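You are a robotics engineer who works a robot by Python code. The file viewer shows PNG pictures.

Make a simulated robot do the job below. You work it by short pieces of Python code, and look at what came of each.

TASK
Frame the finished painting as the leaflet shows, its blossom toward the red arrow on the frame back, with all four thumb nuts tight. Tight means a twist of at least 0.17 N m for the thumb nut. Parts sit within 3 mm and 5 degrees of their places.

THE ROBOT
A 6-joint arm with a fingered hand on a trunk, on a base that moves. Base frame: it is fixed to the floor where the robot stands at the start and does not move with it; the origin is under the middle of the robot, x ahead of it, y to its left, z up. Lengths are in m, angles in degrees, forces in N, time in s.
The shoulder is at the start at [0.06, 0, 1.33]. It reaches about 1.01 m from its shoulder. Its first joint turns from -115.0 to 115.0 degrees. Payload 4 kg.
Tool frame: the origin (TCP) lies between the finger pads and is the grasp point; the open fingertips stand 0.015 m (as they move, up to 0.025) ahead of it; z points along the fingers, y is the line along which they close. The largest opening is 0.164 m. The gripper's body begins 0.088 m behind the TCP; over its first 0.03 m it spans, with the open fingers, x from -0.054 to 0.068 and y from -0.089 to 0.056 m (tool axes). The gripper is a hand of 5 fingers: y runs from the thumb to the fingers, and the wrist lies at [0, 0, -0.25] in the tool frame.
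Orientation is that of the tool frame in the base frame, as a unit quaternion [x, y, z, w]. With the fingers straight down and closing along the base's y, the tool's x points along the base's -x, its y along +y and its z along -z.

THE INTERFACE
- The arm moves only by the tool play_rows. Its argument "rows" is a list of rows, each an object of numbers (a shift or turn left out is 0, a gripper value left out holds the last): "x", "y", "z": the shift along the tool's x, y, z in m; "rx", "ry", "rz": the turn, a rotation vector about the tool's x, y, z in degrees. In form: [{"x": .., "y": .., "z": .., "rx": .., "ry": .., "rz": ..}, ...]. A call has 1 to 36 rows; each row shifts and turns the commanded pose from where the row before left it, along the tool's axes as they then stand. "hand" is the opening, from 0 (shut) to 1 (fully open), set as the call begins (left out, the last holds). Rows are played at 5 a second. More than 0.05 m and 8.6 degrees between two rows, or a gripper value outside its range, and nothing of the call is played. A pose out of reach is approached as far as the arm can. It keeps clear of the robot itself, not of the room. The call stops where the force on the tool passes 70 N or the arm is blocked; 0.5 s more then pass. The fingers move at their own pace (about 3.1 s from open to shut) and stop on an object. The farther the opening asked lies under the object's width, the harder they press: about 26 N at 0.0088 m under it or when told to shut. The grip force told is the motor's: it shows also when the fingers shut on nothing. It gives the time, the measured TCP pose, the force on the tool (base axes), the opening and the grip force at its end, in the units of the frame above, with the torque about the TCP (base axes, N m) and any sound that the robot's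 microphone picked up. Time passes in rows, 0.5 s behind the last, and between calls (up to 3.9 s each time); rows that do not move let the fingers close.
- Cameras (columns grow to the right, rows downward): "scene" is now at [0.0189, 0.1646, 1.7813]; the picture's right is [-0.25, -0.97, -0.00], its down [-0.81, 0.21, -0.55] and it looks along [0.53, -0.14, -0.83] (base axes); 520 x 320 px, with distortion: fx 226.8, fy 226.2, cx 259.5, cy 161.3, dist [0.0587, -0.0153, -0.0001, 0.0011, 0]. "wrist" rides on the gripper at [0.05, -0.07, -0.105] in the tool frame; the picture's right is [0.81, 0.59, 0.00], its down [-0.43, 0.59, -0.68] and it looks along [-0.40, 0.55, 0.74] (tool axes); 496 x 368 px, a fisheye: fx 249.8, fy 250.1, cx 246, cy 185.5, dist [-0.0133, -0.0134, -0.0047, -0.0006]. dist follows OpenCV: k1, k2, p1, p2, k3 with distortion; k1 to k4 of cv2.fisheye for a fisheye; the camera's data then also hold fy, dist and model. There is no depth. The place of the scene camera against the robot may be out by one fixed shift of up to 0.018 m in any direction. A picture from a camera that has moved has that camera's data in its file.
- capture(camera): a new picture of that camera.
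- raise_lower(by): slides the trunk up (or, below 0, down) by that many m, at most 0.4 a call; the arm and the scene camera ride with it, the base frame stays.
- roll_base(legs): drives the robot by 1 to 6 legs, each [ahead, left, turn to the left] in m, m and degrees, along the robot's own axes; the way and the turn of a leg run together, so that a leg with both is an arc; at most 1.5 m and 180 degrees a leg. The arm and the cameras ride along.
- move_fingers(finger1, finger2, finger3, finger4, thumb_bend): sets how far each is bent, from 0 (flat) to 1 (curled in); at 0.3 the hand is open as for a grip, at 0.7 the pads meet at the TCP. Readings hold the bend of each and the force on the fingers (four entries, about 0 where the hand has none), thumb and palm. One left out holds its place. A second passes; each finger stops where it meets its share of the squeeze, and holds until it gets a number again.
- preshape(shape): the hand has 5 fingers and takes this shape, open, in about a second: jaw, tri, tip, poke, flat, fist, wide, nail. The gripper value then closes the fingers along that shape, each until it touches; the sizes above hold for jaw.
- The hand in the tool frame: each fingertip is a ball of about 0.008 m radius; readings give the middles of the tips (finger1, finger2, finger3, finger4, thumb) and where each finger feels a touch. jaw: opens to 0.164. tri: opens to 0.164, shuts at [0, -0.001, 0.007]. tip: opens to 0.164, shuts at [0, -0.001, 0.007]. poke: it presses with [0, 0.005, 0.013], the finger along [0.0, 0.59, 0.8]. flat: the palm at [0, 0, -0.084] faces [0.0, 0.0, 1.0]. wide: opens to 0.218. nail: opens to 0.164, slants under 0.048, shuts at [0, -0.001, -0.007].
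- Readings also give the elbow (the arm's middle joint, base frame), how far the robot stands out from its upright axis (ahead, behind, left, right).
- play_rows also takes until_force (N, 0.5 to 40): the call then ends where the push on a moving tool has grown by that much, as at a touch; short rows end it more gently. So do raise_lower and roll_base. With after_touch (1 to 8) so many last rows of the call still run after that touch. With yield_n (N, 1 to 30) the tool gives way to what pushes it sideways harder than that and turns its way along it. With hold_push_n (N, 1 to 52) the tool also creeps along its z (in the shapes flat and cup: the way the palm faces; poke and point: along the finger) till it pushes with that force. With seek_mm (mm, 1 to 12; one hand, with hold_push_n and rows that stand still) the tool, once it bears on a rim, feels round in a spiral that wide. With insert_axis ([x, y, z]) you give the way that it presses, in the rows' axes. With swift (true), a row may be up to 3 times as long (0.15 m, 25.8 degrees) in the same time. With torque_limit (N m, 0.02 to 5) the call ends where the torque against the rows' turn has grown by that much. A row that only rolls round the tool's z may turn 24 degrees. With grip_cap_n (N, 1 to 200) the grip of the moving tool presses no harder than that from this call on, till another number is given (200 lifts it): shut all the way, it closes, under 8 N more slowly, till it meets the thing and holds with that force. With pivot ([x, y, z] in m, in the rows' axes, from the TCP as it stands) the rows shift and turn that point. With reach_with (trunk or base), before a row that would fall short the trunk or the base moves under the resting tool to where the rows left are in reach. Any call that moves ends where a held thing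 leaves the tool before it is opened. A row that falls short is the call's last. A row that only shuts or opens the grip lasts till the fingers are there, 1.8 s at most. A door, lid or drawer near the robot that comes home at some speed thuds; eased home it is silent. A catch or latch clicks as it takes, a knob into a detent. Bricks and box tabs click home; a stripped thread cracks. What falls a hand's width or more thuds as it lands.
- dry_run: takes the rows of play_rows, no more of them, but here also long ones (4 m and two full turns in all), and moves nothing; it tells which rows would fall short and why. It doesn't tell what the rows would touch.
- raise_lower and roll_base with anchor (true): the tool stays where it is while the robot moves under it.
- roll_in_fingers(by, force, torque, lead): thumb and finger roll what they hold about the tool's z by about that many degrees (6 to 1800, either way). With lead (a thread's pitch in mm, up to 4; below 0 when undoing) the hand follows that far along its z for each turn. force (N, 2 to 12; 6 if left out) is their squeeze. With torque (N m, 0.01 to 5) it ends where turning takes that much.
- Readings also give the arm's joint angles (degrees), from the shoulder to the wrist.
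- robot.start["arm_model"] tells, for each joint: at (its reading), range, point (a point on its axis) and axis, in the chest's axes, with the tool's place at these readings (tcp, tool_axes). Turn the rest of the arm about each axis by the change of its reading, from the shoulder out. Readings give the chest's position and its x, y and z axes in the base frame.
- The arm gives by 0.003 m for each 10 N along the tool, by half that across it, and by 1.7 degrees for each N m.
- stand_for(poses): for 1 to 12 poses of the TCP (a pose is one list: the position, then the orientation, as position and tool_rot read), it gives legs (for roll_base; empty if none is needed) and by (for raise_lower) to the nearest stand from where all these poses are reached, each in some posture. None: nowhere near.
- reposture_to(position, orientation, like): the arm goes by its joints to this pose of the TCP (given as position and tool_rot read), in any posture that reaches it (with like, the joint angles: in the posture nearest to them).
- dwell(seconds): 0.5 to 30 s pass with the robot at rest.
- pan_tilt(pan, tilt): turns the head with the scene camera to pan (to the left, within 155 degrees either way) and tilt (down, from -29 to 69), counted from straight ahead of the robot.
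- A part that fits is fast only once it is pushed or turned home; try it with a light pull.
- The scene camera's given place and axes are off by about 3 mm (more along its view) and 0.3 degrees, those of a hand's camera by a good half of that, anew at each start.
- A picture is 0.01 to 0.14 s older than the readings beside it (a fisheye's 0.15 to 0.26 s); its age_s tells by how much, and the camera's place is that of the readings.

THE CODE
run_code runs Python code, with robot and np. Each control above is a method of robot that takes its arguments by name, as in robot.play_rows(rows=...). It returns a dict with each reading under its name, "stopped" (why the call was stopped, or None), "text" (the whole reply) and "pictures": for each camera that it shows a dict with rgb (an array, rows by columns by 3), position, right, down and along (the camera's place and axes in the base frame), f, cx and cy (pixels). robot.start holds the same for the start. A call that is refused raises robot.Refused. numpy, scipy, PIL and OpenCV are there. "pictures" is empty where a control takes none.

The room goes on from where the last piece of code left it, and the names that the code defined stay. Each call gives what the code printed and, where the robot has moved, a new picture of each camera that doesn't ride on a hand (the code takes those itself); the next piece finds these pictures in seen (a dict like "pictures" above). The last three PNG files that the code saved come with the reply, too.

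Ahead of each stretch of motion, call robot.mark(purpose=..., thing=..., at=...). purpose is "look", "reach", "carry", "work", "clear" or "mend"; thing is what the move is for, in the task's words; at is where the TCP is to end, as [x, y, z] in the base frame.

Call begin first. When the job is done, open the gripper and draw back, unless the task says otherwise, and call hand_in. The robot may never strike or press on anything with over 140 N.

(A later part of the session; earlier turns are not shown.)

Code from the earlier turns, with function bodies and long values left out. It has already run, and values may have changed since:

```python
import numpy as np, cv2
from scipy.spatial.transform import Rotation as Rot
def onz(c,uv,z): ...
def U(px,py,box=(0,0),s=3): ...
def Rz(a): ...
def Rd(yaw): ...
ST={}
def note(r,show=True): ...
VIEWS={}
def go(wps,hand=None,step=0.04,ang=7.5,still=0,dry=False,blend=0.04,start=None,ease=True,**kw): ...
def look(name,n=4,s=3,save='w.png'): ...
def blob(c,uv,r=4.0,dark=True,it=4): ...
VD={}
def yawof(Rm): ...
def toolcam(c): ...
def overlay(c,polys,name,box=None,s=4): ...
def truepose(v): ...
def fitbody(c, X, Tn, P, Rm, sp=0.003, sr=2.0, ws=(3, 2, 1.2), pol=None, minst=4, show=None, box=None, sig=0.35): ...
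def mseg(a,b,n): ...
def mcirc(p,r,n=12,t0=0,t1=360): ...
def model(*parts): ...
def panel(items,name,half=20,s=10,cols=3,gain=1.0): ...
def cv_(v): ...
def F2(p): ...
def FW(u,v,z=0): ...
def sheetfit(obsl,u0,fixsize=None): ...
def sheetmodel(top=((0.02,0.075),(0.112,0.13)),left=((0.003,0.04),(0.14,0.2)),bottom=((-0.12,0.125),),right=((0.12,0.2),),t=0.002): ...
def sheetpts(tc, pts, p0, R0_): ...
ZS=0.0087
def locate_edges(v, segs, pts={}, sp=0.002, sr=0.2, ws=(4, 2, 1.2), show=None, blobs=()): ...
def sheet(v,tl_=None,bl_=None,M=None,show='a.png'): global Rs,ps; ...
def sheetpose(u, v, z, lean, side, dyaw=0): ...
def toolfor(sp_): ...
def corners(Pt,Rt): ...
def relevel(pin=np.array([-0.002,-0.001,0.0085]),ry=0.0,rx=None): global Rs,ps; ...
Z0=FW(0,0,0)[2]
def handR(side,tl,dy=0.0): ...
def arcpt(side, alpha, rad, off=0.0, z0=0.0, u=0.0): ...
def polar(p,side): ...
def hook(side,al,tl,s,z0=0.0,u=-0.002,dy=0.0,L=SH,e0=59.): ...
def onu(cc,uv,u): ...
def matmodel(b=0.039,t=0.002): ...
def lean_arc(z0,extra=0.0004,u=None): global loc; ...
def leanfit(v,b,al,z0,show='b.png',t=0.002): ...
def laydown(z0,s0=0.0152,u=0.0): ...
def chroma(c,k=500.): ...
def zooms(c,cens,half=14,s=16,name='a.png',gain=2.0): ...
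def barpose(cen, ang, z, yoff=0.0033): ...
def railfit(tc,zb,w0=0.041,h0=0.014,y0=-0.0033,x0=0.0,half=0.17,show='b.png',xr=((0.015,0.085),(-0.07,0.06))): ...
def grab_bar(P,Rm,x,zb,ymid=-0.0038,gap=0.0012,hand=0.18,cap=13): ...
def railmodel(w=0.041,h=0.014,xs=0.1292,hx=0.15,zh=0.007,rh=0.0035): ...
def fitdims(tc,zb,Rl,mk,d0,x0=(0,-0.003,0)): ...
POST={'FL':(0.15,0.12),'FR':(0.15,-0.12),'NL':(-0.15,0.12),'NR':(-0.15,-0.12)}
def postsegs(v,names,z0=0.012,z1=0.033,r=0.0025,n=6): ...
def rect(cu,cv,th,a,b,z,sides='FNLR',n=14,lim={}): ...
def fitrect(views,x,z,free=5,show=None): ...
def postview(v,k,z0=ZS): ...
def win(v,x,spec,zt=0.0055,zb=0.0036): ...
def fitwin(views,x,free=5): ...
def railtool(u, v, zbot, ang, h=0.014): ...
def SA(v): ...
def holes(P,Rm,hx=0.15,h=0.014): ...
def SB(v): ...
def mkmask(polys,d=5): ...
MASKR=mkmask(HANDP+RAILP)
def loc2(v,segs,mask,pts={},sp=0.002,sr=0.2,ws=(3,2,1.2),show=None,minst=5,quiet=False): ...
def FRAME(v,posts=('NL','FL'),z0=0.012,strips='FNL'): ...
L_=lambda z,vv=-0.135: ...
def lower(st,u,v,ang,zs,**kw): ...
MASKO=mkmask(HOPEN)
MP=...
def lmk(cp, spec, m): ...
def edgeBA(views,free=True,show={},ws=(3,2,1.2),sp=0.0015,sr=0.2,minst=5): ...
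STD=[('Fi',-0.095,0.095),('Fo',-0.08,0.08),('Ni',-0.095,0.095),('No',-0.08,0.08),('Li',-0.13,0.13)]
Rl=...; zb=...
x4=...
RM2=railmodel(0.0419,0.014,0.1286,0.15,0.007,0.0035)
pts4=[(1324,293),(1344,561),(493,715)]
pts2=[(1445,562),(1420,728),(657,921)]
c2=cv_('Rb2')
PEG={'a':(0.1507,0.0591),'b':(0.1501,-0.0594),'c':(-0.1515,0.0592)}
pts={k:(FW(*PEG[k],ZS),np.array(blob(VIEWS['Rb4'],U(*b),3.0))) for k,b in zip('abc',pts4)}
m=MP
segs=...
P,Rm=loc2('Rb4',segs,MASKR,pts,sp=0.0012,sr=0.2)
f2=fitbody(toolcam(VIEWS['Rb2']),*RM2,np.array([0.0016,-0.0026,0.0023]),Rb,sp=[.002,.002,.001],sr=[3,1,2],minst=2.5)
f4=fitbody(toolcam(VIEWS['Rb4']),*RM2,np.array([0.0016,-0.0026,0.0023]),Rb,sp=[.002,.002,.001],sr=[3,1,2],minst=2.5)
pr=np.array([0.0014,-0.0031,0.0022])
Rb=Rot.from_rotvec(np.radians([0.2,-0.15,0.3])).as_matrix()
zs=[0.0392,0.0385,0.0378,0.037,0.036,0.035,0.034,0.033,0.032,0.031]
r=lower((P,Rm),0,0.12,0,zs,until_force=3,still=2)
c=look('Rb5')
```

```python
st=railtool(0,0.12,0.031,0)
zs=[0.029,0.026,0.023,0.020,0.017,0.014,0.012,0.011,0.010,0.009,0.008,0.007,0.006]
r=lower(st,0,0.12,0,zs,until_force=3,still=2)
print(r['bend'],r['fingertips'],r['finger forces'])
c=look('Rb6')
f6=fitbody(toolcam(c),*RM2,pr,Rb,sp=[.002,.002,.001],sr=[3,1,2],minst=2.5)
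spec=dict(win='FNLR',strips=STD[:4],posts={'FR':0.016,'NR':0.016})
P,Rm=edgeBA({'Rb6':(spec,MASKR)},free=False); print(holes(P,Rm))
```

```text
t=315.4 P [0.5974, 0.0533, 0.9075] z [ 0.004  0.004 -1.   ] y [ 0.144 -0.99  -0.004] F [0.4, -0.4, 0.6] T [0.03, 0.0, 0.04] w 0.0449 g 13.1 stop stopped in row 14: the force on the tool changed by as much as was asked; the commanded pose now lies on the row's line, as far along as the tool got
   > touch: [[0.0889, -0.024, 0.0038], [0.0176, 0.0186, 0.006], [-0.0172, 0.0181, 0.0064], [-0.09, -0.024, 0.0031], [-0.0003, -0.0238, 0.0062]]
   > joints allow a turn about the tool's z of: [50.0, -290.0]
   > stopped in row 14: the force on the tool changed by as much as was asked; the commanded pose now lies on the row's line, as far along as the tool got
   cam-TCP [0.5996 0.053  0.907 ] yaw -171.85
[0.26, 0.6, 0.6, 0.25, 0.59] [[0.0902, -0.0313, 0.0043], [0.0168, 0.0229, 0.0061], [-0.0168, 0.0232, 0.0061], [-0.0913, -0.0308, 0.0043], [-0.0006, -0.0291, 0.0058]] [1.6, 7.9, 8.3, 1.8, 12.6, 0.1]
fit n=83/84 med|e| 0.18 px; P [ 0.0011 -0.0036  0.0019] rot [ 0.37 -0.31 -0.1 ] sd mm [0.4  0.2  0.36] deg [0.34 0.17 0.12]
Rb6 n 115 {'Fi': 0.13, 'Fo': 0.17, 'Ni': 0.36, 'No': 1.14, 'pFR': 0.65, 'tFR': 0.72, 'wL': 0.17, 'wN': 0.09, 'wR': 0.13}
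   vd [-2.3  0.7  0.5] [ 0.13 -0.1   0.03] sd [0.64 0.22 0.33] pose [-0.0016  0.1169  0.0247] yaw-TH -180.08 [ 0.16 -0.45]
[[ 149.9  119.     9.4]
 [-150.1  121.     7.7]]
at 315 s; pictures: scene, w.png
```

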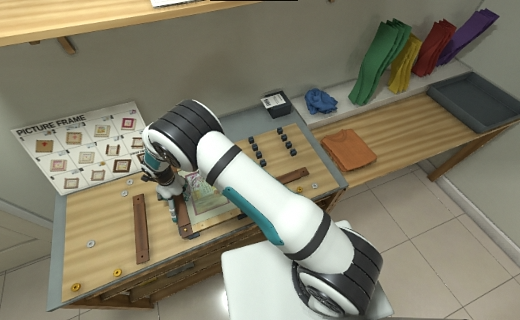

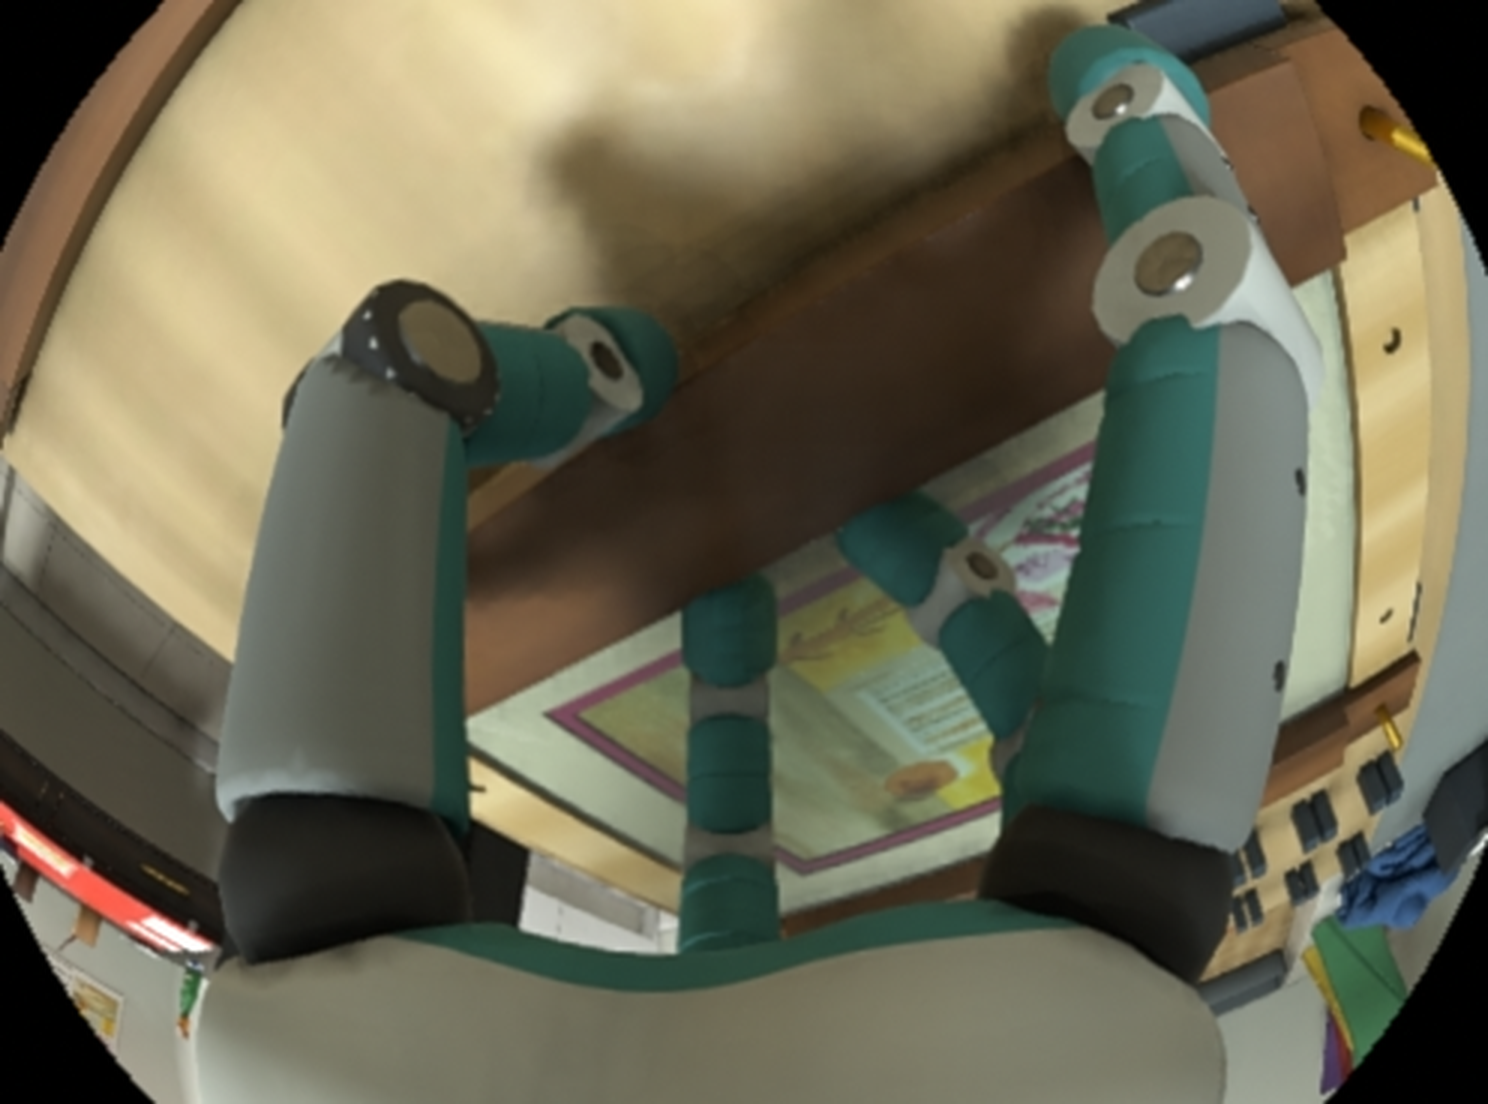

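```python
robot.mark(purpose='clear',thing='second long dark rail',at=[float(a) for a in P+[0,0,0.03]])
r=note(robot.play_rows(rows=[dict(x=0.0)]*3,hand=0.33)); print(r['bend'],r['fingertips'],r['finger forces'])
cen=(np.array([0.0671,0.2769])+[-0.1731,0.2877])/2; ang=np.degrees(np.arctan2(0.2769-0.2877,0.2402)); print(cen,ang)
Pt,Rt=barpose(cen,ang,0.032,0.0038)
robot.mark(purpose='reach',thing='first short dark rail',at=[float(a) for a in Pt-[0,0,0.028]])
A=P+[0,0,0.032]; B=Pt+[0,0,0.02]
r=go([(A,Rm),(B,Rt),(Pt,Rt)],start=(P,Rm),step=0.025,ang=3,blend=0.015,still=3)
c=look('Rc1')
```

```text
t=317.0 P [0.5972, 0.0534, 0.9072] z [ 0.004  0.002 -1.   ] y [ 0.144 -0.99  -0.002] F [-0.5, 0.8, -0.1] T [0.01, 0.02, 0.02] w 0.0535 g 0.0 stop None
   > mean force: [0.1, 0.0, 0.6]
   > joints allow a turn about the tool's z of: [50.0, -290.0]
[0.25, 0.57, 0.57, 0.23, 0.57] [[0.0912, -0.0314, 0.0039], [0.0208, 0.0274, 0.0062], [-0.0212, 0.0285, 0.0065], [-0.0927, -0.0317, 0.0024], [-0.0003, -0.0339, 0.0071]] [0.1, 0.1, 0.0, 0.2, 0.1, 0.0]
[-0.053   0.2823] -2.5744293624253514
t=319.9 P [0.5233, 0.2061, 0.9145] z [-0.002 -0.002 -1.   ] y [ 0.102 -0.995  0.002] F [-0.3, 1.2, -1.0] T [-0.02, 0.02, -0.02] w 0.0549 g 0.1 stop None
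   > mean force: [-0.34, -0.17, -0.08]
   > joints allow a turn about the tool's z of: [30.0, -310.0]
   cam-TCP [0.5253 0.2064 0.9151] err mm [ 2.1 -0.   0.5] deg [-0.09  0.19  0.07]
at 320 s; pictures: scene, w.png
```

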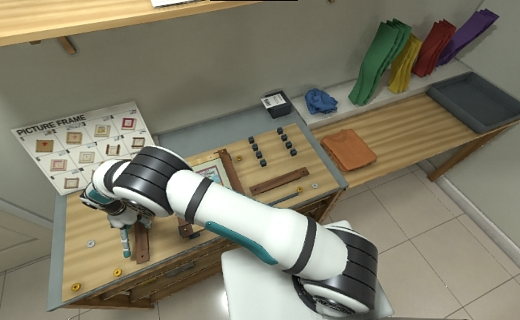

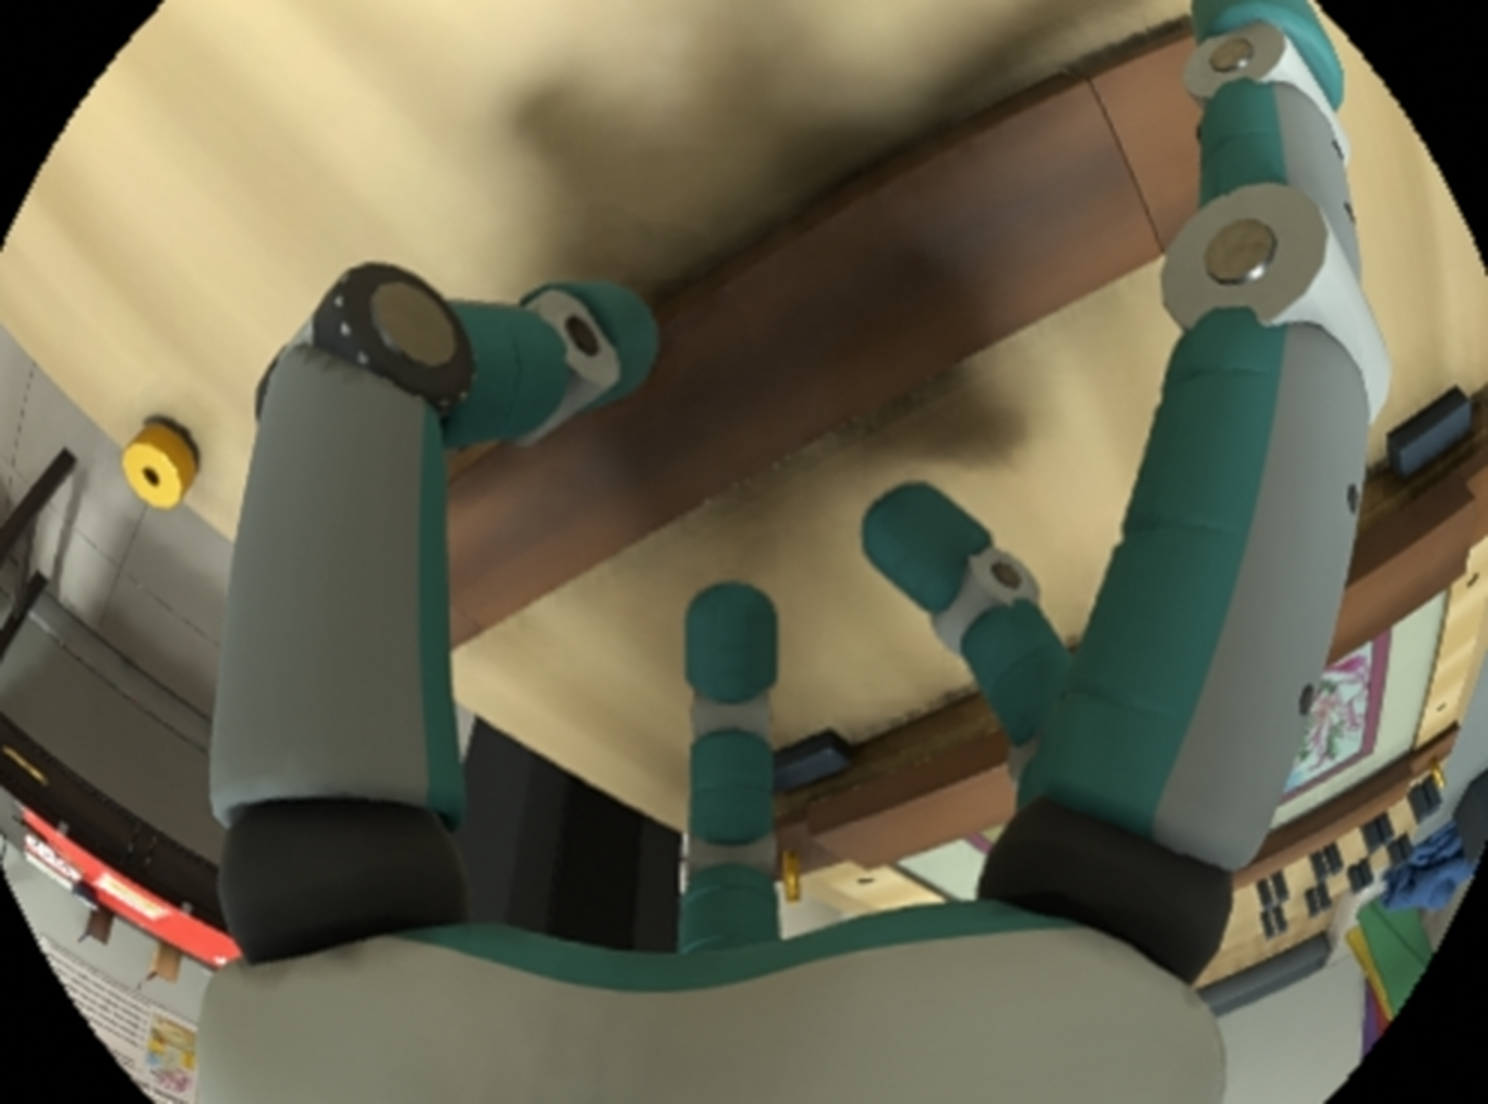

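```python
spec=dict(win='FR',strips=[('Fi',-0.095,0.095),('Fo',-0.08,0.08),('Ni',-0.095,0.095)],posts={'NL':0.016,'FR':0.016})
P,Rm=edgeBA({'Rc1':(spec,MASKO)},free=False,show={'Rc1':'a.png'})
tc=toolcam(VIEWS['Rc1']); zb=F2(P)[2]+0.0126; Rl=Rm.T@Rd(yawof(Rm)); print(zb)
def srm0(w,xs,h=0.014):
    return model(mseg((0.015,-w/2,0),(0.13,-w/2,0),16),mseg((0.015,-w/2,h),(0.13,-w/2,h),16),mseg((-0.11,w/2,0),(0.09,w/2,0),30),mseg((xs,-0.018,0),(xs,0.018,0),10),mseg((-xs,0.01,0),(-xs,0.02,0),3))
x=fitdims(tc,zb,Rl,srm0,(0.042,0.0986),x0=(0,-0.0038,0))
X,Tn=srm0(*x[3:]); overlay(tc,[((X-[0,0,0.014])@(Rl@Rz(np.degrees(x[2]))).T+[x[0],x[1],zb],(255,0,0))],'b.png',None,3)
```

```text
Rc1 n 99 {'Fi': 0.71, 'Fo': 0.19, 'Ni': 0.33, 'pFR': 0.5, 'pNL': 0.73, 'tFR': 1.69, 'tNL': 0.11, 'wF': 0.43, 'wR': 0.53}
   vd [-1.9 -1.2 -0.7] [-0.22  0.12  0.09] sd [1.11 0.74 0.82] pose [-0.0534  0.2767  0.0322] yaw-TH -182.42 [-0.31  0.31]
0.04479492150657166
zb 44.8 med 0.141 cost 27.1 [ 0.45 -5.14] 0.11 [41.16 98.14]
at 320 s; pictures: a.png, b.png
```

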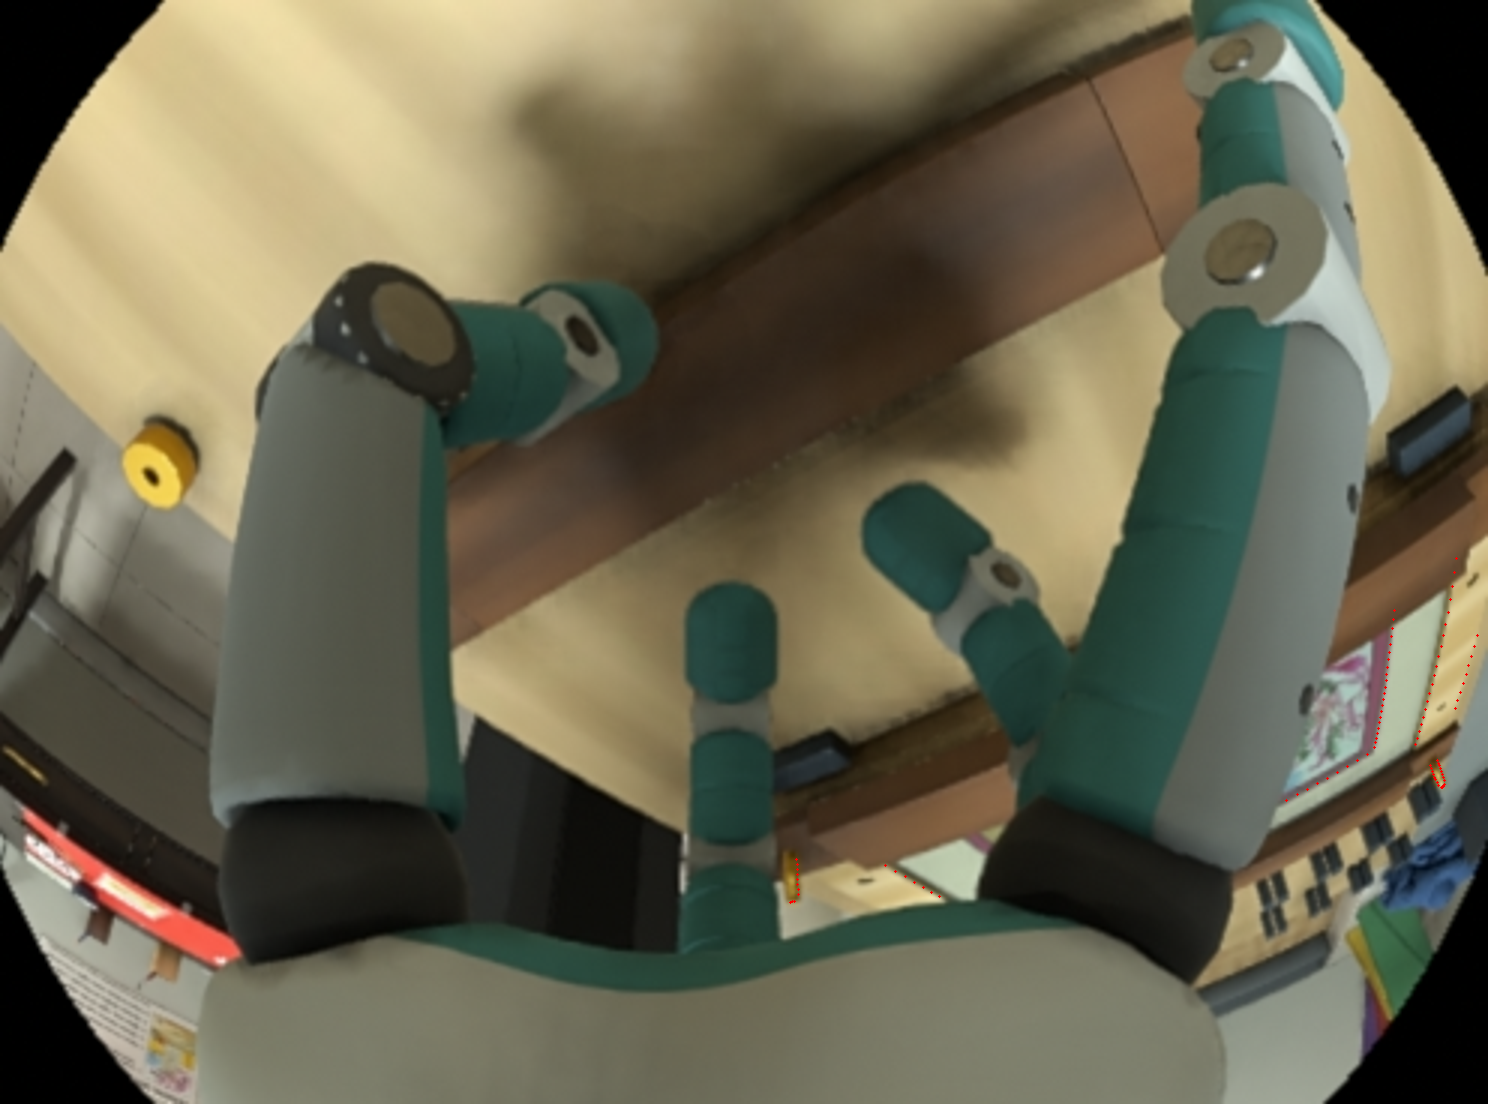

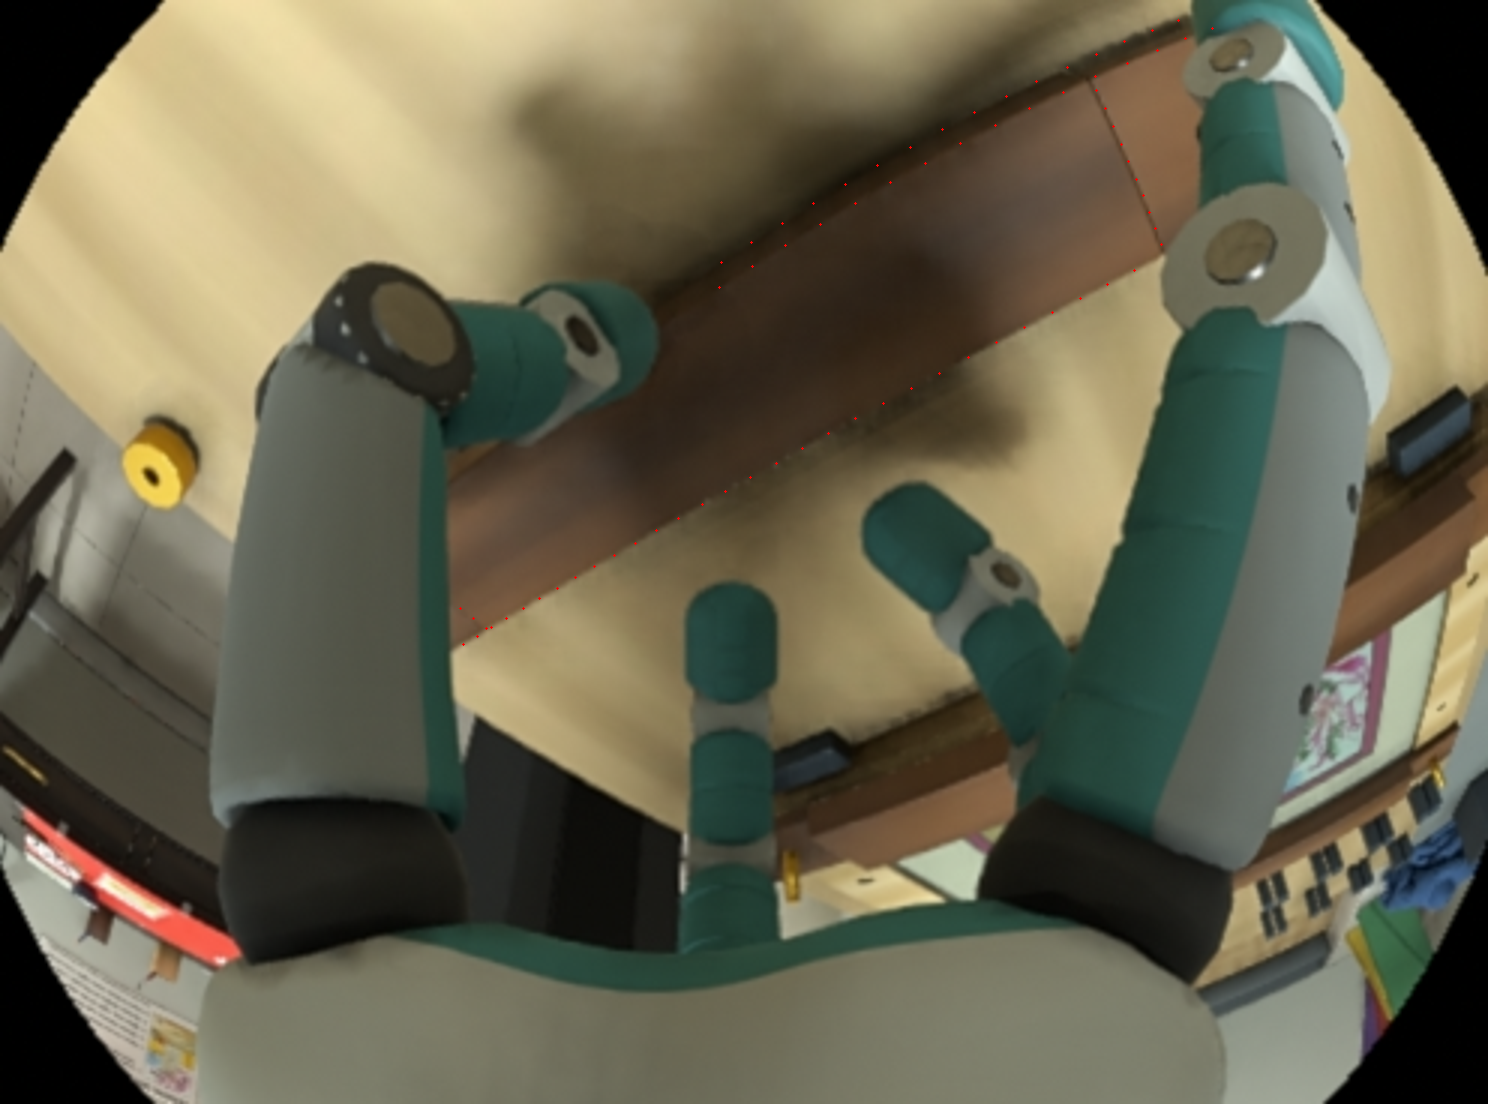

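```python
r=grab_bar(P,Rm,[x[1],x[2],0,0,x[0]],zb)
c=look('Rc2')
```

```text
t=321.9 P [0.525, 0.2057, 0.884] z [ 0.006  0.004 -1.   ] y [ 0.104 -0.995 -0.004] F [0.1, 0.3, 0.5] T [-0.04, -0.02, -0.01] w 0.0549 g 0.1 stop None
   > joints allow a turn about the tool's z of: [30.0, -310.0]
   cam-TCP [0.5254 0.2073 0.8849] err mm [ 2.1  1.5 -0.9] deg [ 0.13 -0.37  0.17]
t=323.5 P [0.5249, 0.2061, 0.884] z [ 0.006  0.004 -1.   ] y [ 0.104 -0.995 -0.004] F [-0.3, -0.4, 0.5] T [0.02, -0.01, -0.01] w 0.0453 g 12.7 stop None
   > mean force: [0.02, -0.13, 0.16]
   > touch: [-, [0.0164, 0.019, 0.0065], [-0.0154, 0.0189, 0.0054], -, [0.0001, -0.0226, 0.0057]]
   > joints allow a turn about the tool's z of: [30.0, -310.0]
[0.21, 0.6, 0.6, 0.19, 0.59] [[0.0963, -0.0314, 0.0019], [0.0161, 0.0244, 0.0059], [-0.016, 0.0243, 0.0049], [-0.0975, -0.0321, 0.0005], [-0.0005, -0.0287, 0.0053]] [0.2, 6.4, 5.6, 0.1, 11.8, 0.1]
at 324 s; pictures: scene, w.png
```

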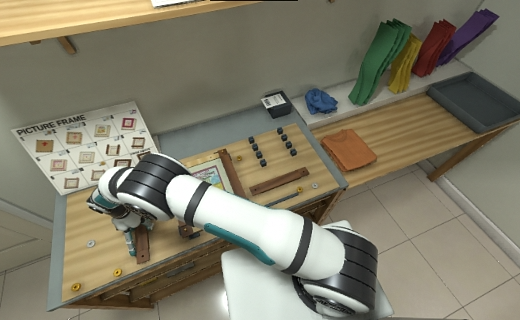

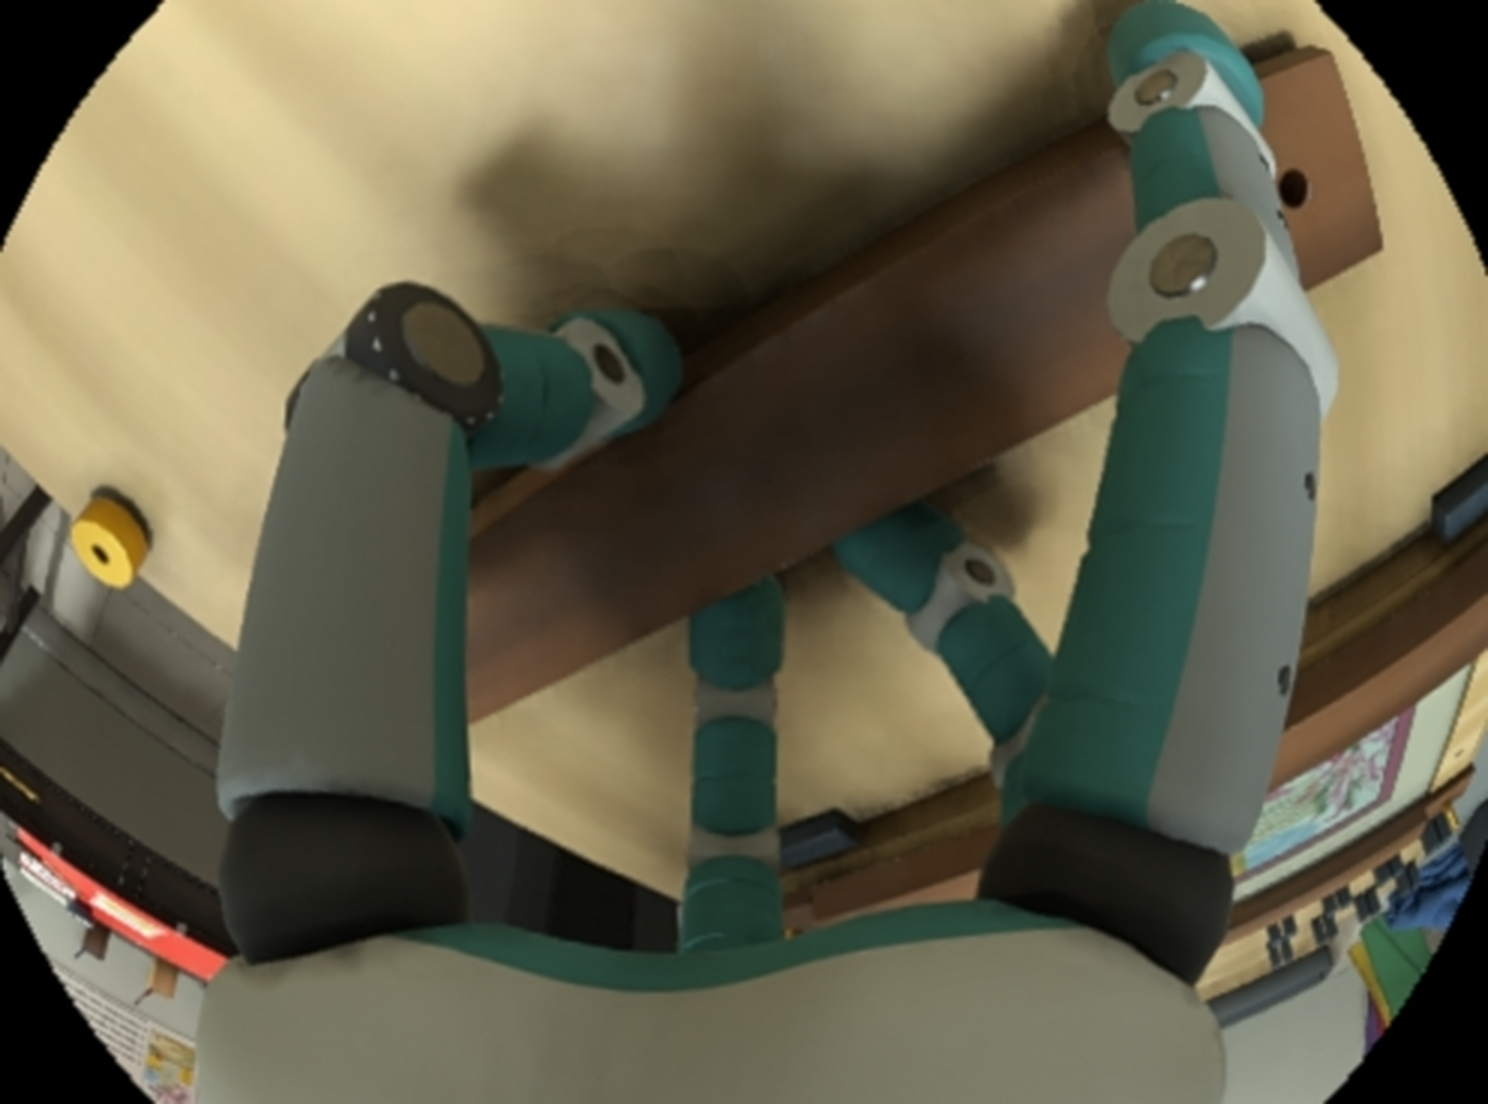

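```python
def srm(w=0.0419,xe=0.141,rh=0.0035,h=0.014):
    return model(mseg((0.02,-w/2,0),(0.06,-w/2,0),8),mseg((0.012,-w/2,h),(0.07,-w/2,h),10),mseg((0.122,-w/2,0),(0.136,-w/2,0),4),mseg((-0.055,-w/2,0),(-0.038,-w/2,0),5),
                 mseg((-0.09,w/2,0),(-0.035,w/2,0),12),mseg((0.032,w/2,0),(0.068,w/2,0),10),mseg((0.118,w/2,0),(0.137,w/2,0),6),
                 mseg((xe,-0.017,0),(xe,0.018,0),10),mcirc((0.12,0,0),rh,14))
spec=dict(win='FRL',strips=[('Fi',-0.095,0.095),('Fo',-0.08,0.08)],posts={'FR':0.016})
P,Rm=edgeBA({'Rc2':(spec,MASKR)},free=False)
tc=toolcam(VIEWS['Rc2']); Rl=Rm.T@Rd(yawof(Rm))
for zb in (0.014,0.015,0.016): x=fitdims(tc,zb,Rl,srm,(0.0419,0.141,0.0035),x0=(0,-0.003,0))
zb=F2(P)[2]+0.0126; print(zb)
x=fitdims(tc,zb,Rl,srm,(0.0419,0.141,0.0035),x0=(0,-0.003,0))
X,Tn=srm(*x[3:]); overlay(tc,[((X-[0,0,0.014])@(Rl@Rz(np.degrees(x[2]))).T+[x[0],x[1],zb],(255,0,0))],'b.png',None,3)
print(ST['joint angles'])
```

```text
Rc2 n 86 {'Fi': 0.55, 'Fo': 0.2, 'pFR': 0.45, 'tFR': 1.53, 'wF': 0.27, 'wL': 0.62, 'wR': 0.52}
   vd [ 0.5  7.6 -2.1] [-0.38  0.13 -0.51] sd [1.33 2.87 1.72] pose [-0.0502  0.2867  0.0007] yaw-TH -182.86 [-0.24 -0.24]
zb 14.0 med 0.107 cost 20.7 [-2.13 -2.96] -0.06 [ 41.63 140.73   3.56]
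zb 15.0 med 0.133 cost 21.2 [-1.49 -2.37] -0.05 [ 42.05 140.91   3.6 ]
zb 16.0 med 0.130 cost 18.6 [-0.85 -1.76] -0.05 [ 42.45 141.1    3.63]
0.01331652342166606
zb 13.3 med 0.150 cost 24.2 [-2.57 -3.39] -0.06 [ 41.34 140.59   3.54]
[-55.4, 70.3, 0.0, 67.8, -0.2, 41.4, 139.7]
at 324 s; pictures: b.png
```

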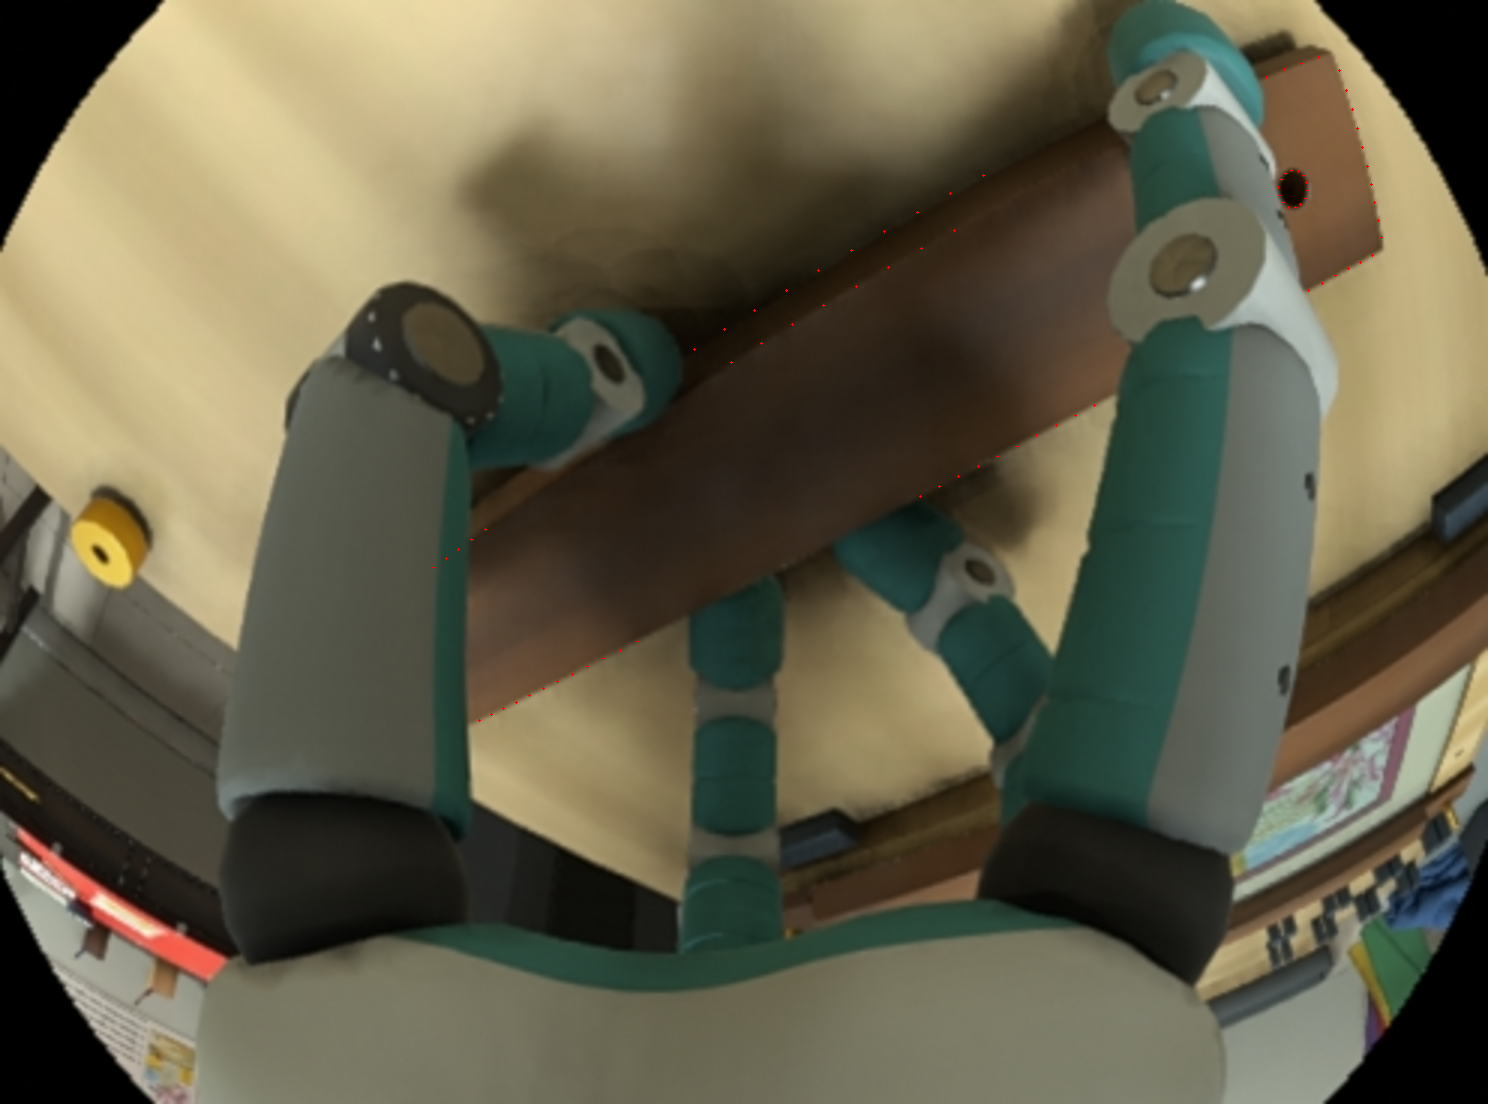

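```python
VD['Rc2']=np.zeros(6); P,Rm=truepose('Rc2'); Rl=Rm.T@Rd(yawof(Rm))
x=fitdims(tc,0.0149,Rl,srm,(0.0419,0.141,0.0035),x0=(0,-0.003,0))
pr=np.array([x[0],x[1],0.0009]); Rb=Rl@Rz(np.degrees(x[2])); SM=srm(0.042,0.1409,0.00355)
print(pr,np.degrees(Rot.from_matrix(Rb).as_rotvec()))
tc3=toolcam(VIEWS['Rb3']); polys=[]
for du,col in ((0.035,(255,0,0)),(0.05,(0,255,0)),(0.065,(0,128,255)),(0.08,(255,0,255))):
    Pt,Rt=railtool(0.15-du,0,0.040,90)
    for k in ('FL','FR'):
        X=np.linspace(FW(*POST[k],0.016),FW(*POST[k],0.036),12); polys.append(((X-Pt)@Rt,col))
    for s_ in (-1,1): polys.append(((mcirc(FW(0.15,0.06*s_,ZS),0.0035,10)[0]-Pt)@Rt,col))
overlay(tc3,polys,'a.png',None,3)
```

```text
zb 14.9 med 0.114 cost 17.4 [-1.37 -2.39] 0.06 [ 41.93 141.02   3.6 ]
[-0.0014 -0.0024  0.0009] [-0.1026 -0.389   0.065 ]
at 324 s; pictures: a.png
```

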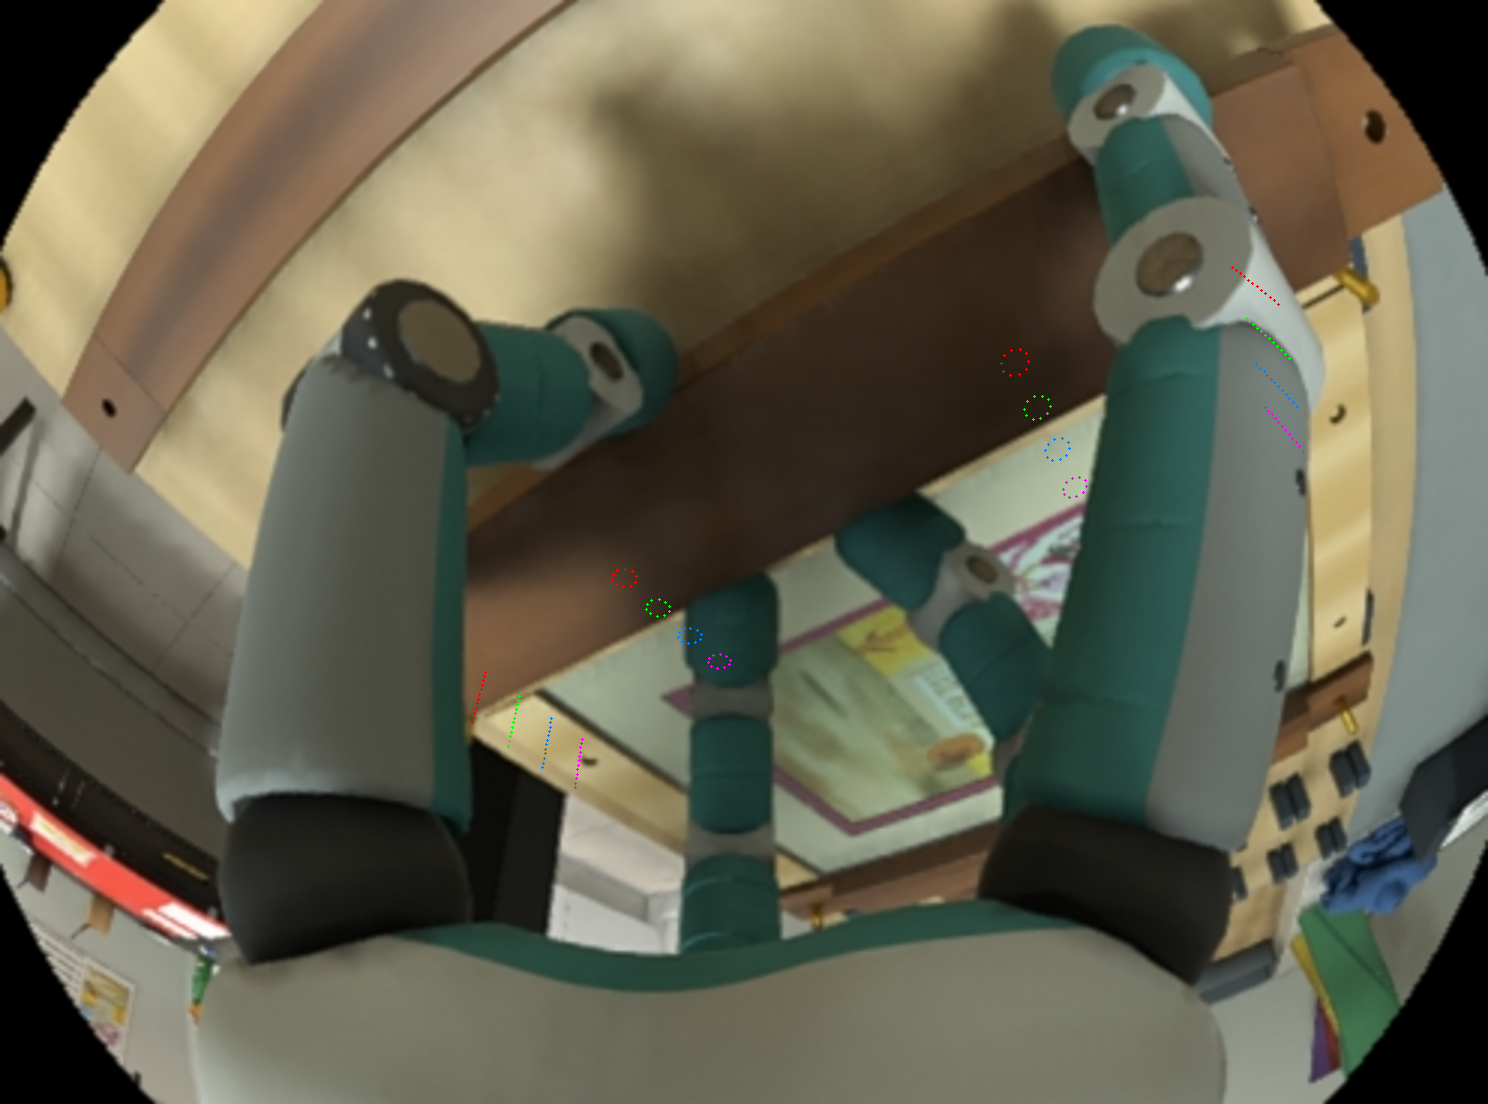

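```python
Pt,Rt=railtool(0.098,-0.022,0.042,90)
robot.mark(purpose='carry',thing='first short dark rail',at=[float(a) for a in railtool(0.15,0,0.0087,90)[0]])
A=P+[0,0,0.015]; B=P+[0,0,0.07]; C,Rc=railtool(0.08,0.02,0.058,80)
wps=[(A,Rm),(B,Rm),(C,Rc),(Pt,Rt)]
go(wps,start=(P,Rm),step=0.022,ang=6,blend=0.02,dry=True)
r=go(wps,start=(P,Rm),step=0.022,ang=6,blend=0.02,still=3)
print(r['bend'],r['fingertips'],r['finger forces'])
c=look('Rc3')
f=fitbody(toolcam(c),*SM,pr,Rb,sp=[.002,.002,.001],sr=[3,1,2],minst=2.5)
f2=fitbody(toolcam(VIEWS['Rc2']),*SM,pr,Rb,sp=[.002,.002,.001],sr=[3,1,2],minst=2.5)
```

```text
22 rows every row is in reach
fingertips at the last pose, as now bent (base frame): [[0.672, 0.021, 0.937], [0.738, -0.05, 0.932], [0.742, -0.082, 0.932], [0.698, -0.171, 0.936], [0.687, -0.074, 0.932]]
t=328.6 P [0.7162, -0.0697, 0.9391] z [-0.005  0.007 -1.   ] y [ 0.99   0.14  -0.004] F [0.0, -0.2, -1.1] T [0.0, -0.02, -0.01] w 0.045 g 13.5 stop None
   > mean force: [-0.03, 0.04, -0.85]
   > touch: [[0.0893, -0.0246, 0.0021], [0.0175, 0.0178, 0.0062], [-0.0181, 0.0184, 0.0049], [-0.0884, -0.0243, 0.0011], [0.0, -0.024, 0.0059]]
   > joints allow a turn about the tool's z of: [150.0, -180.0]
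   cam-TCP [ 0.7167 -0.0689  0.9392] err mm [-1.4 -1.3 -0.3] deg [ 0.07  0.02 -0.49]
[0.26, 0.6, 0.6, 0.26, 0.59] [[0.0906, -0.0309, 0.0039], [0.017, 0.0247, 0.006], [-0.0169, 0.0237, 0.0061], [-0.09, -0.0308, 0.0051], [-0.0005, -0.0287, 0.0053]] [1.4, 8.1, 7.0, 1.1, 12.4, 0.0]
fit n=77/79 med|e| 0.12 px; P [-0.0008 -0.0018  0.0026] rot [-0.64  0.34 -0.27] sd mm [0.24 0.17 0.3 ] deg [0.27 0.15 0.11]
fit n=78/79 med|e| 0.13 px; P [-0.0007 -0.0019  0.0018] rot [-0.76  0.09 -0.04] sd mm [0.25 0.17 0.3 ] deg [0.27 0.15 0.1 ]
at 329 s; pictures: scene, w.png
```

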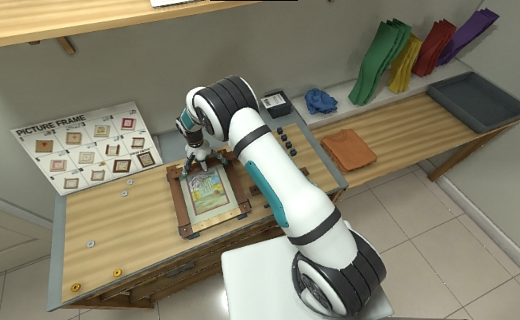

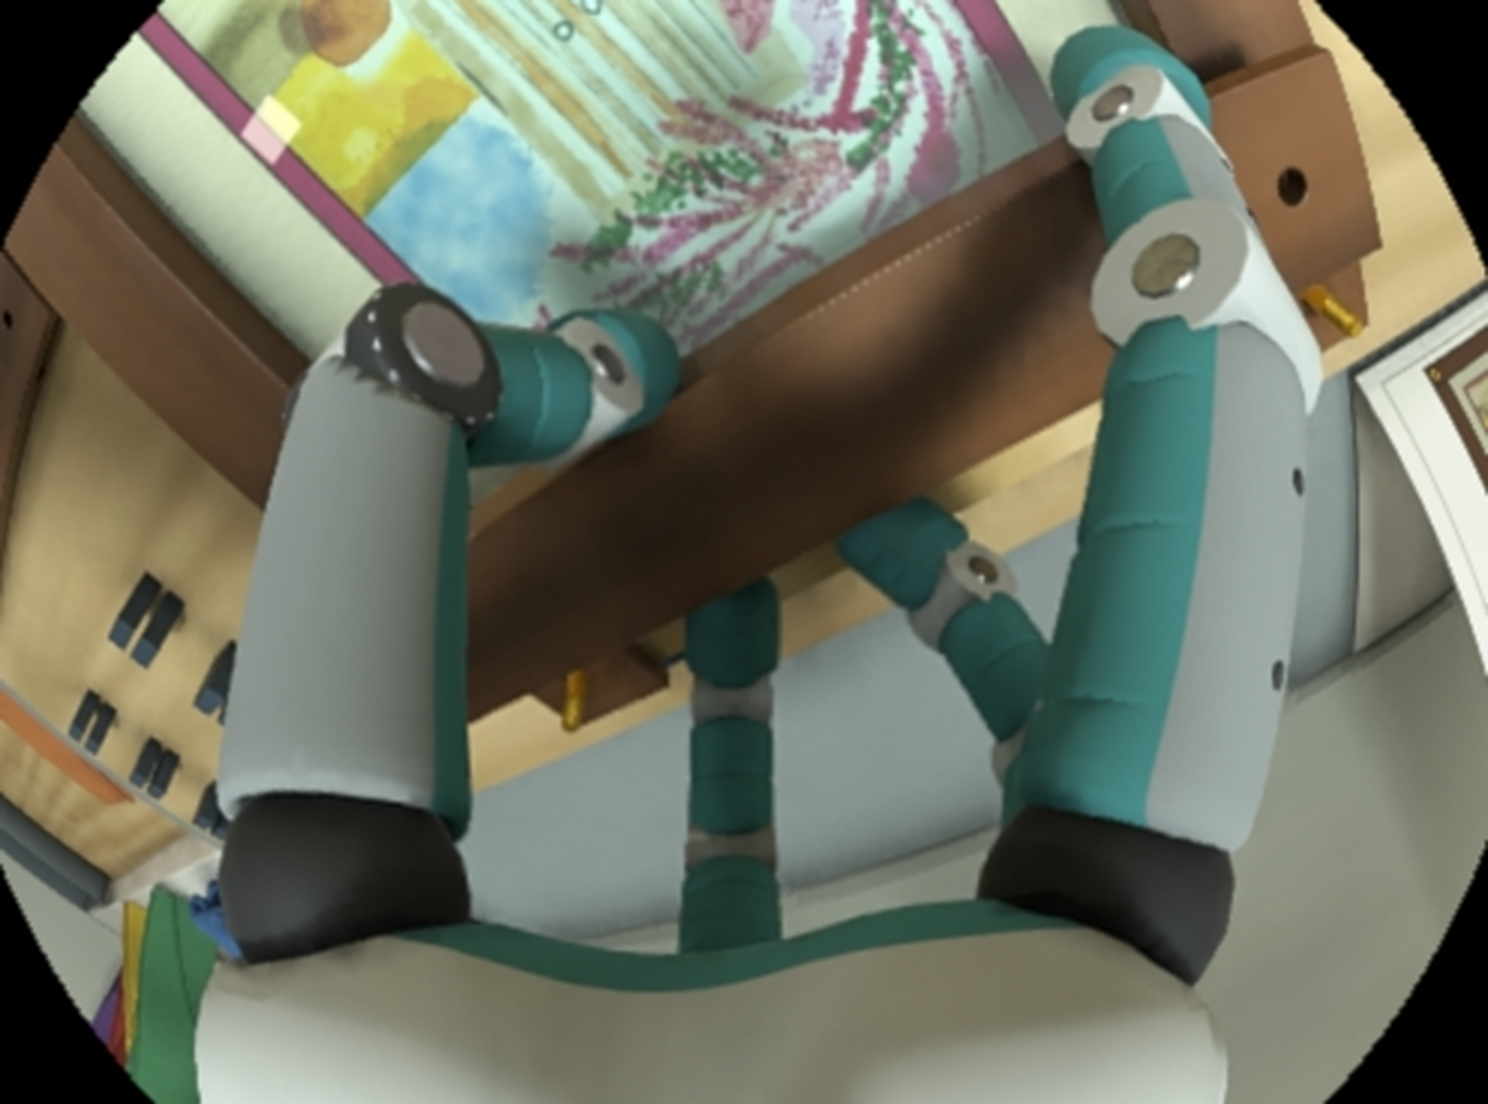

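```python
spec=dict(win='LR',strips=[],posts={'FL':0.016,'FR':0.016})
M2=MASKR.copy(); 
for (px,py) in ((1335,312),(573,700)): cv2.circle(M2,(px,py),34,0,-1)
P,Rm=edgeBA({'Rc3':(spec,M2)},free=False,show={'Rc3':'b.png'})
panel([postview('Rc3','FL',0.0157),postview('Rc3','FR',0.0157)],'a.png',half=16,s=16,cols=2)
```

```text
Rc3 n 60 {'pFL': 0.72, 'pFR': 0.97, 'tFL': 0.63, 'tFR': 0.33, 'wL': 0.73, 'wR': 0.05}
   vd [-0.6  2.4 -1.2] [-0.49 -0.12  0.02] sd [0.41 0.58 0.25] pose [ 0.0986 -0.0202  0.0558] yaw-TH -90.41 [-0.05  0.05]
at 329 s; pictures: b.png, a.png
```

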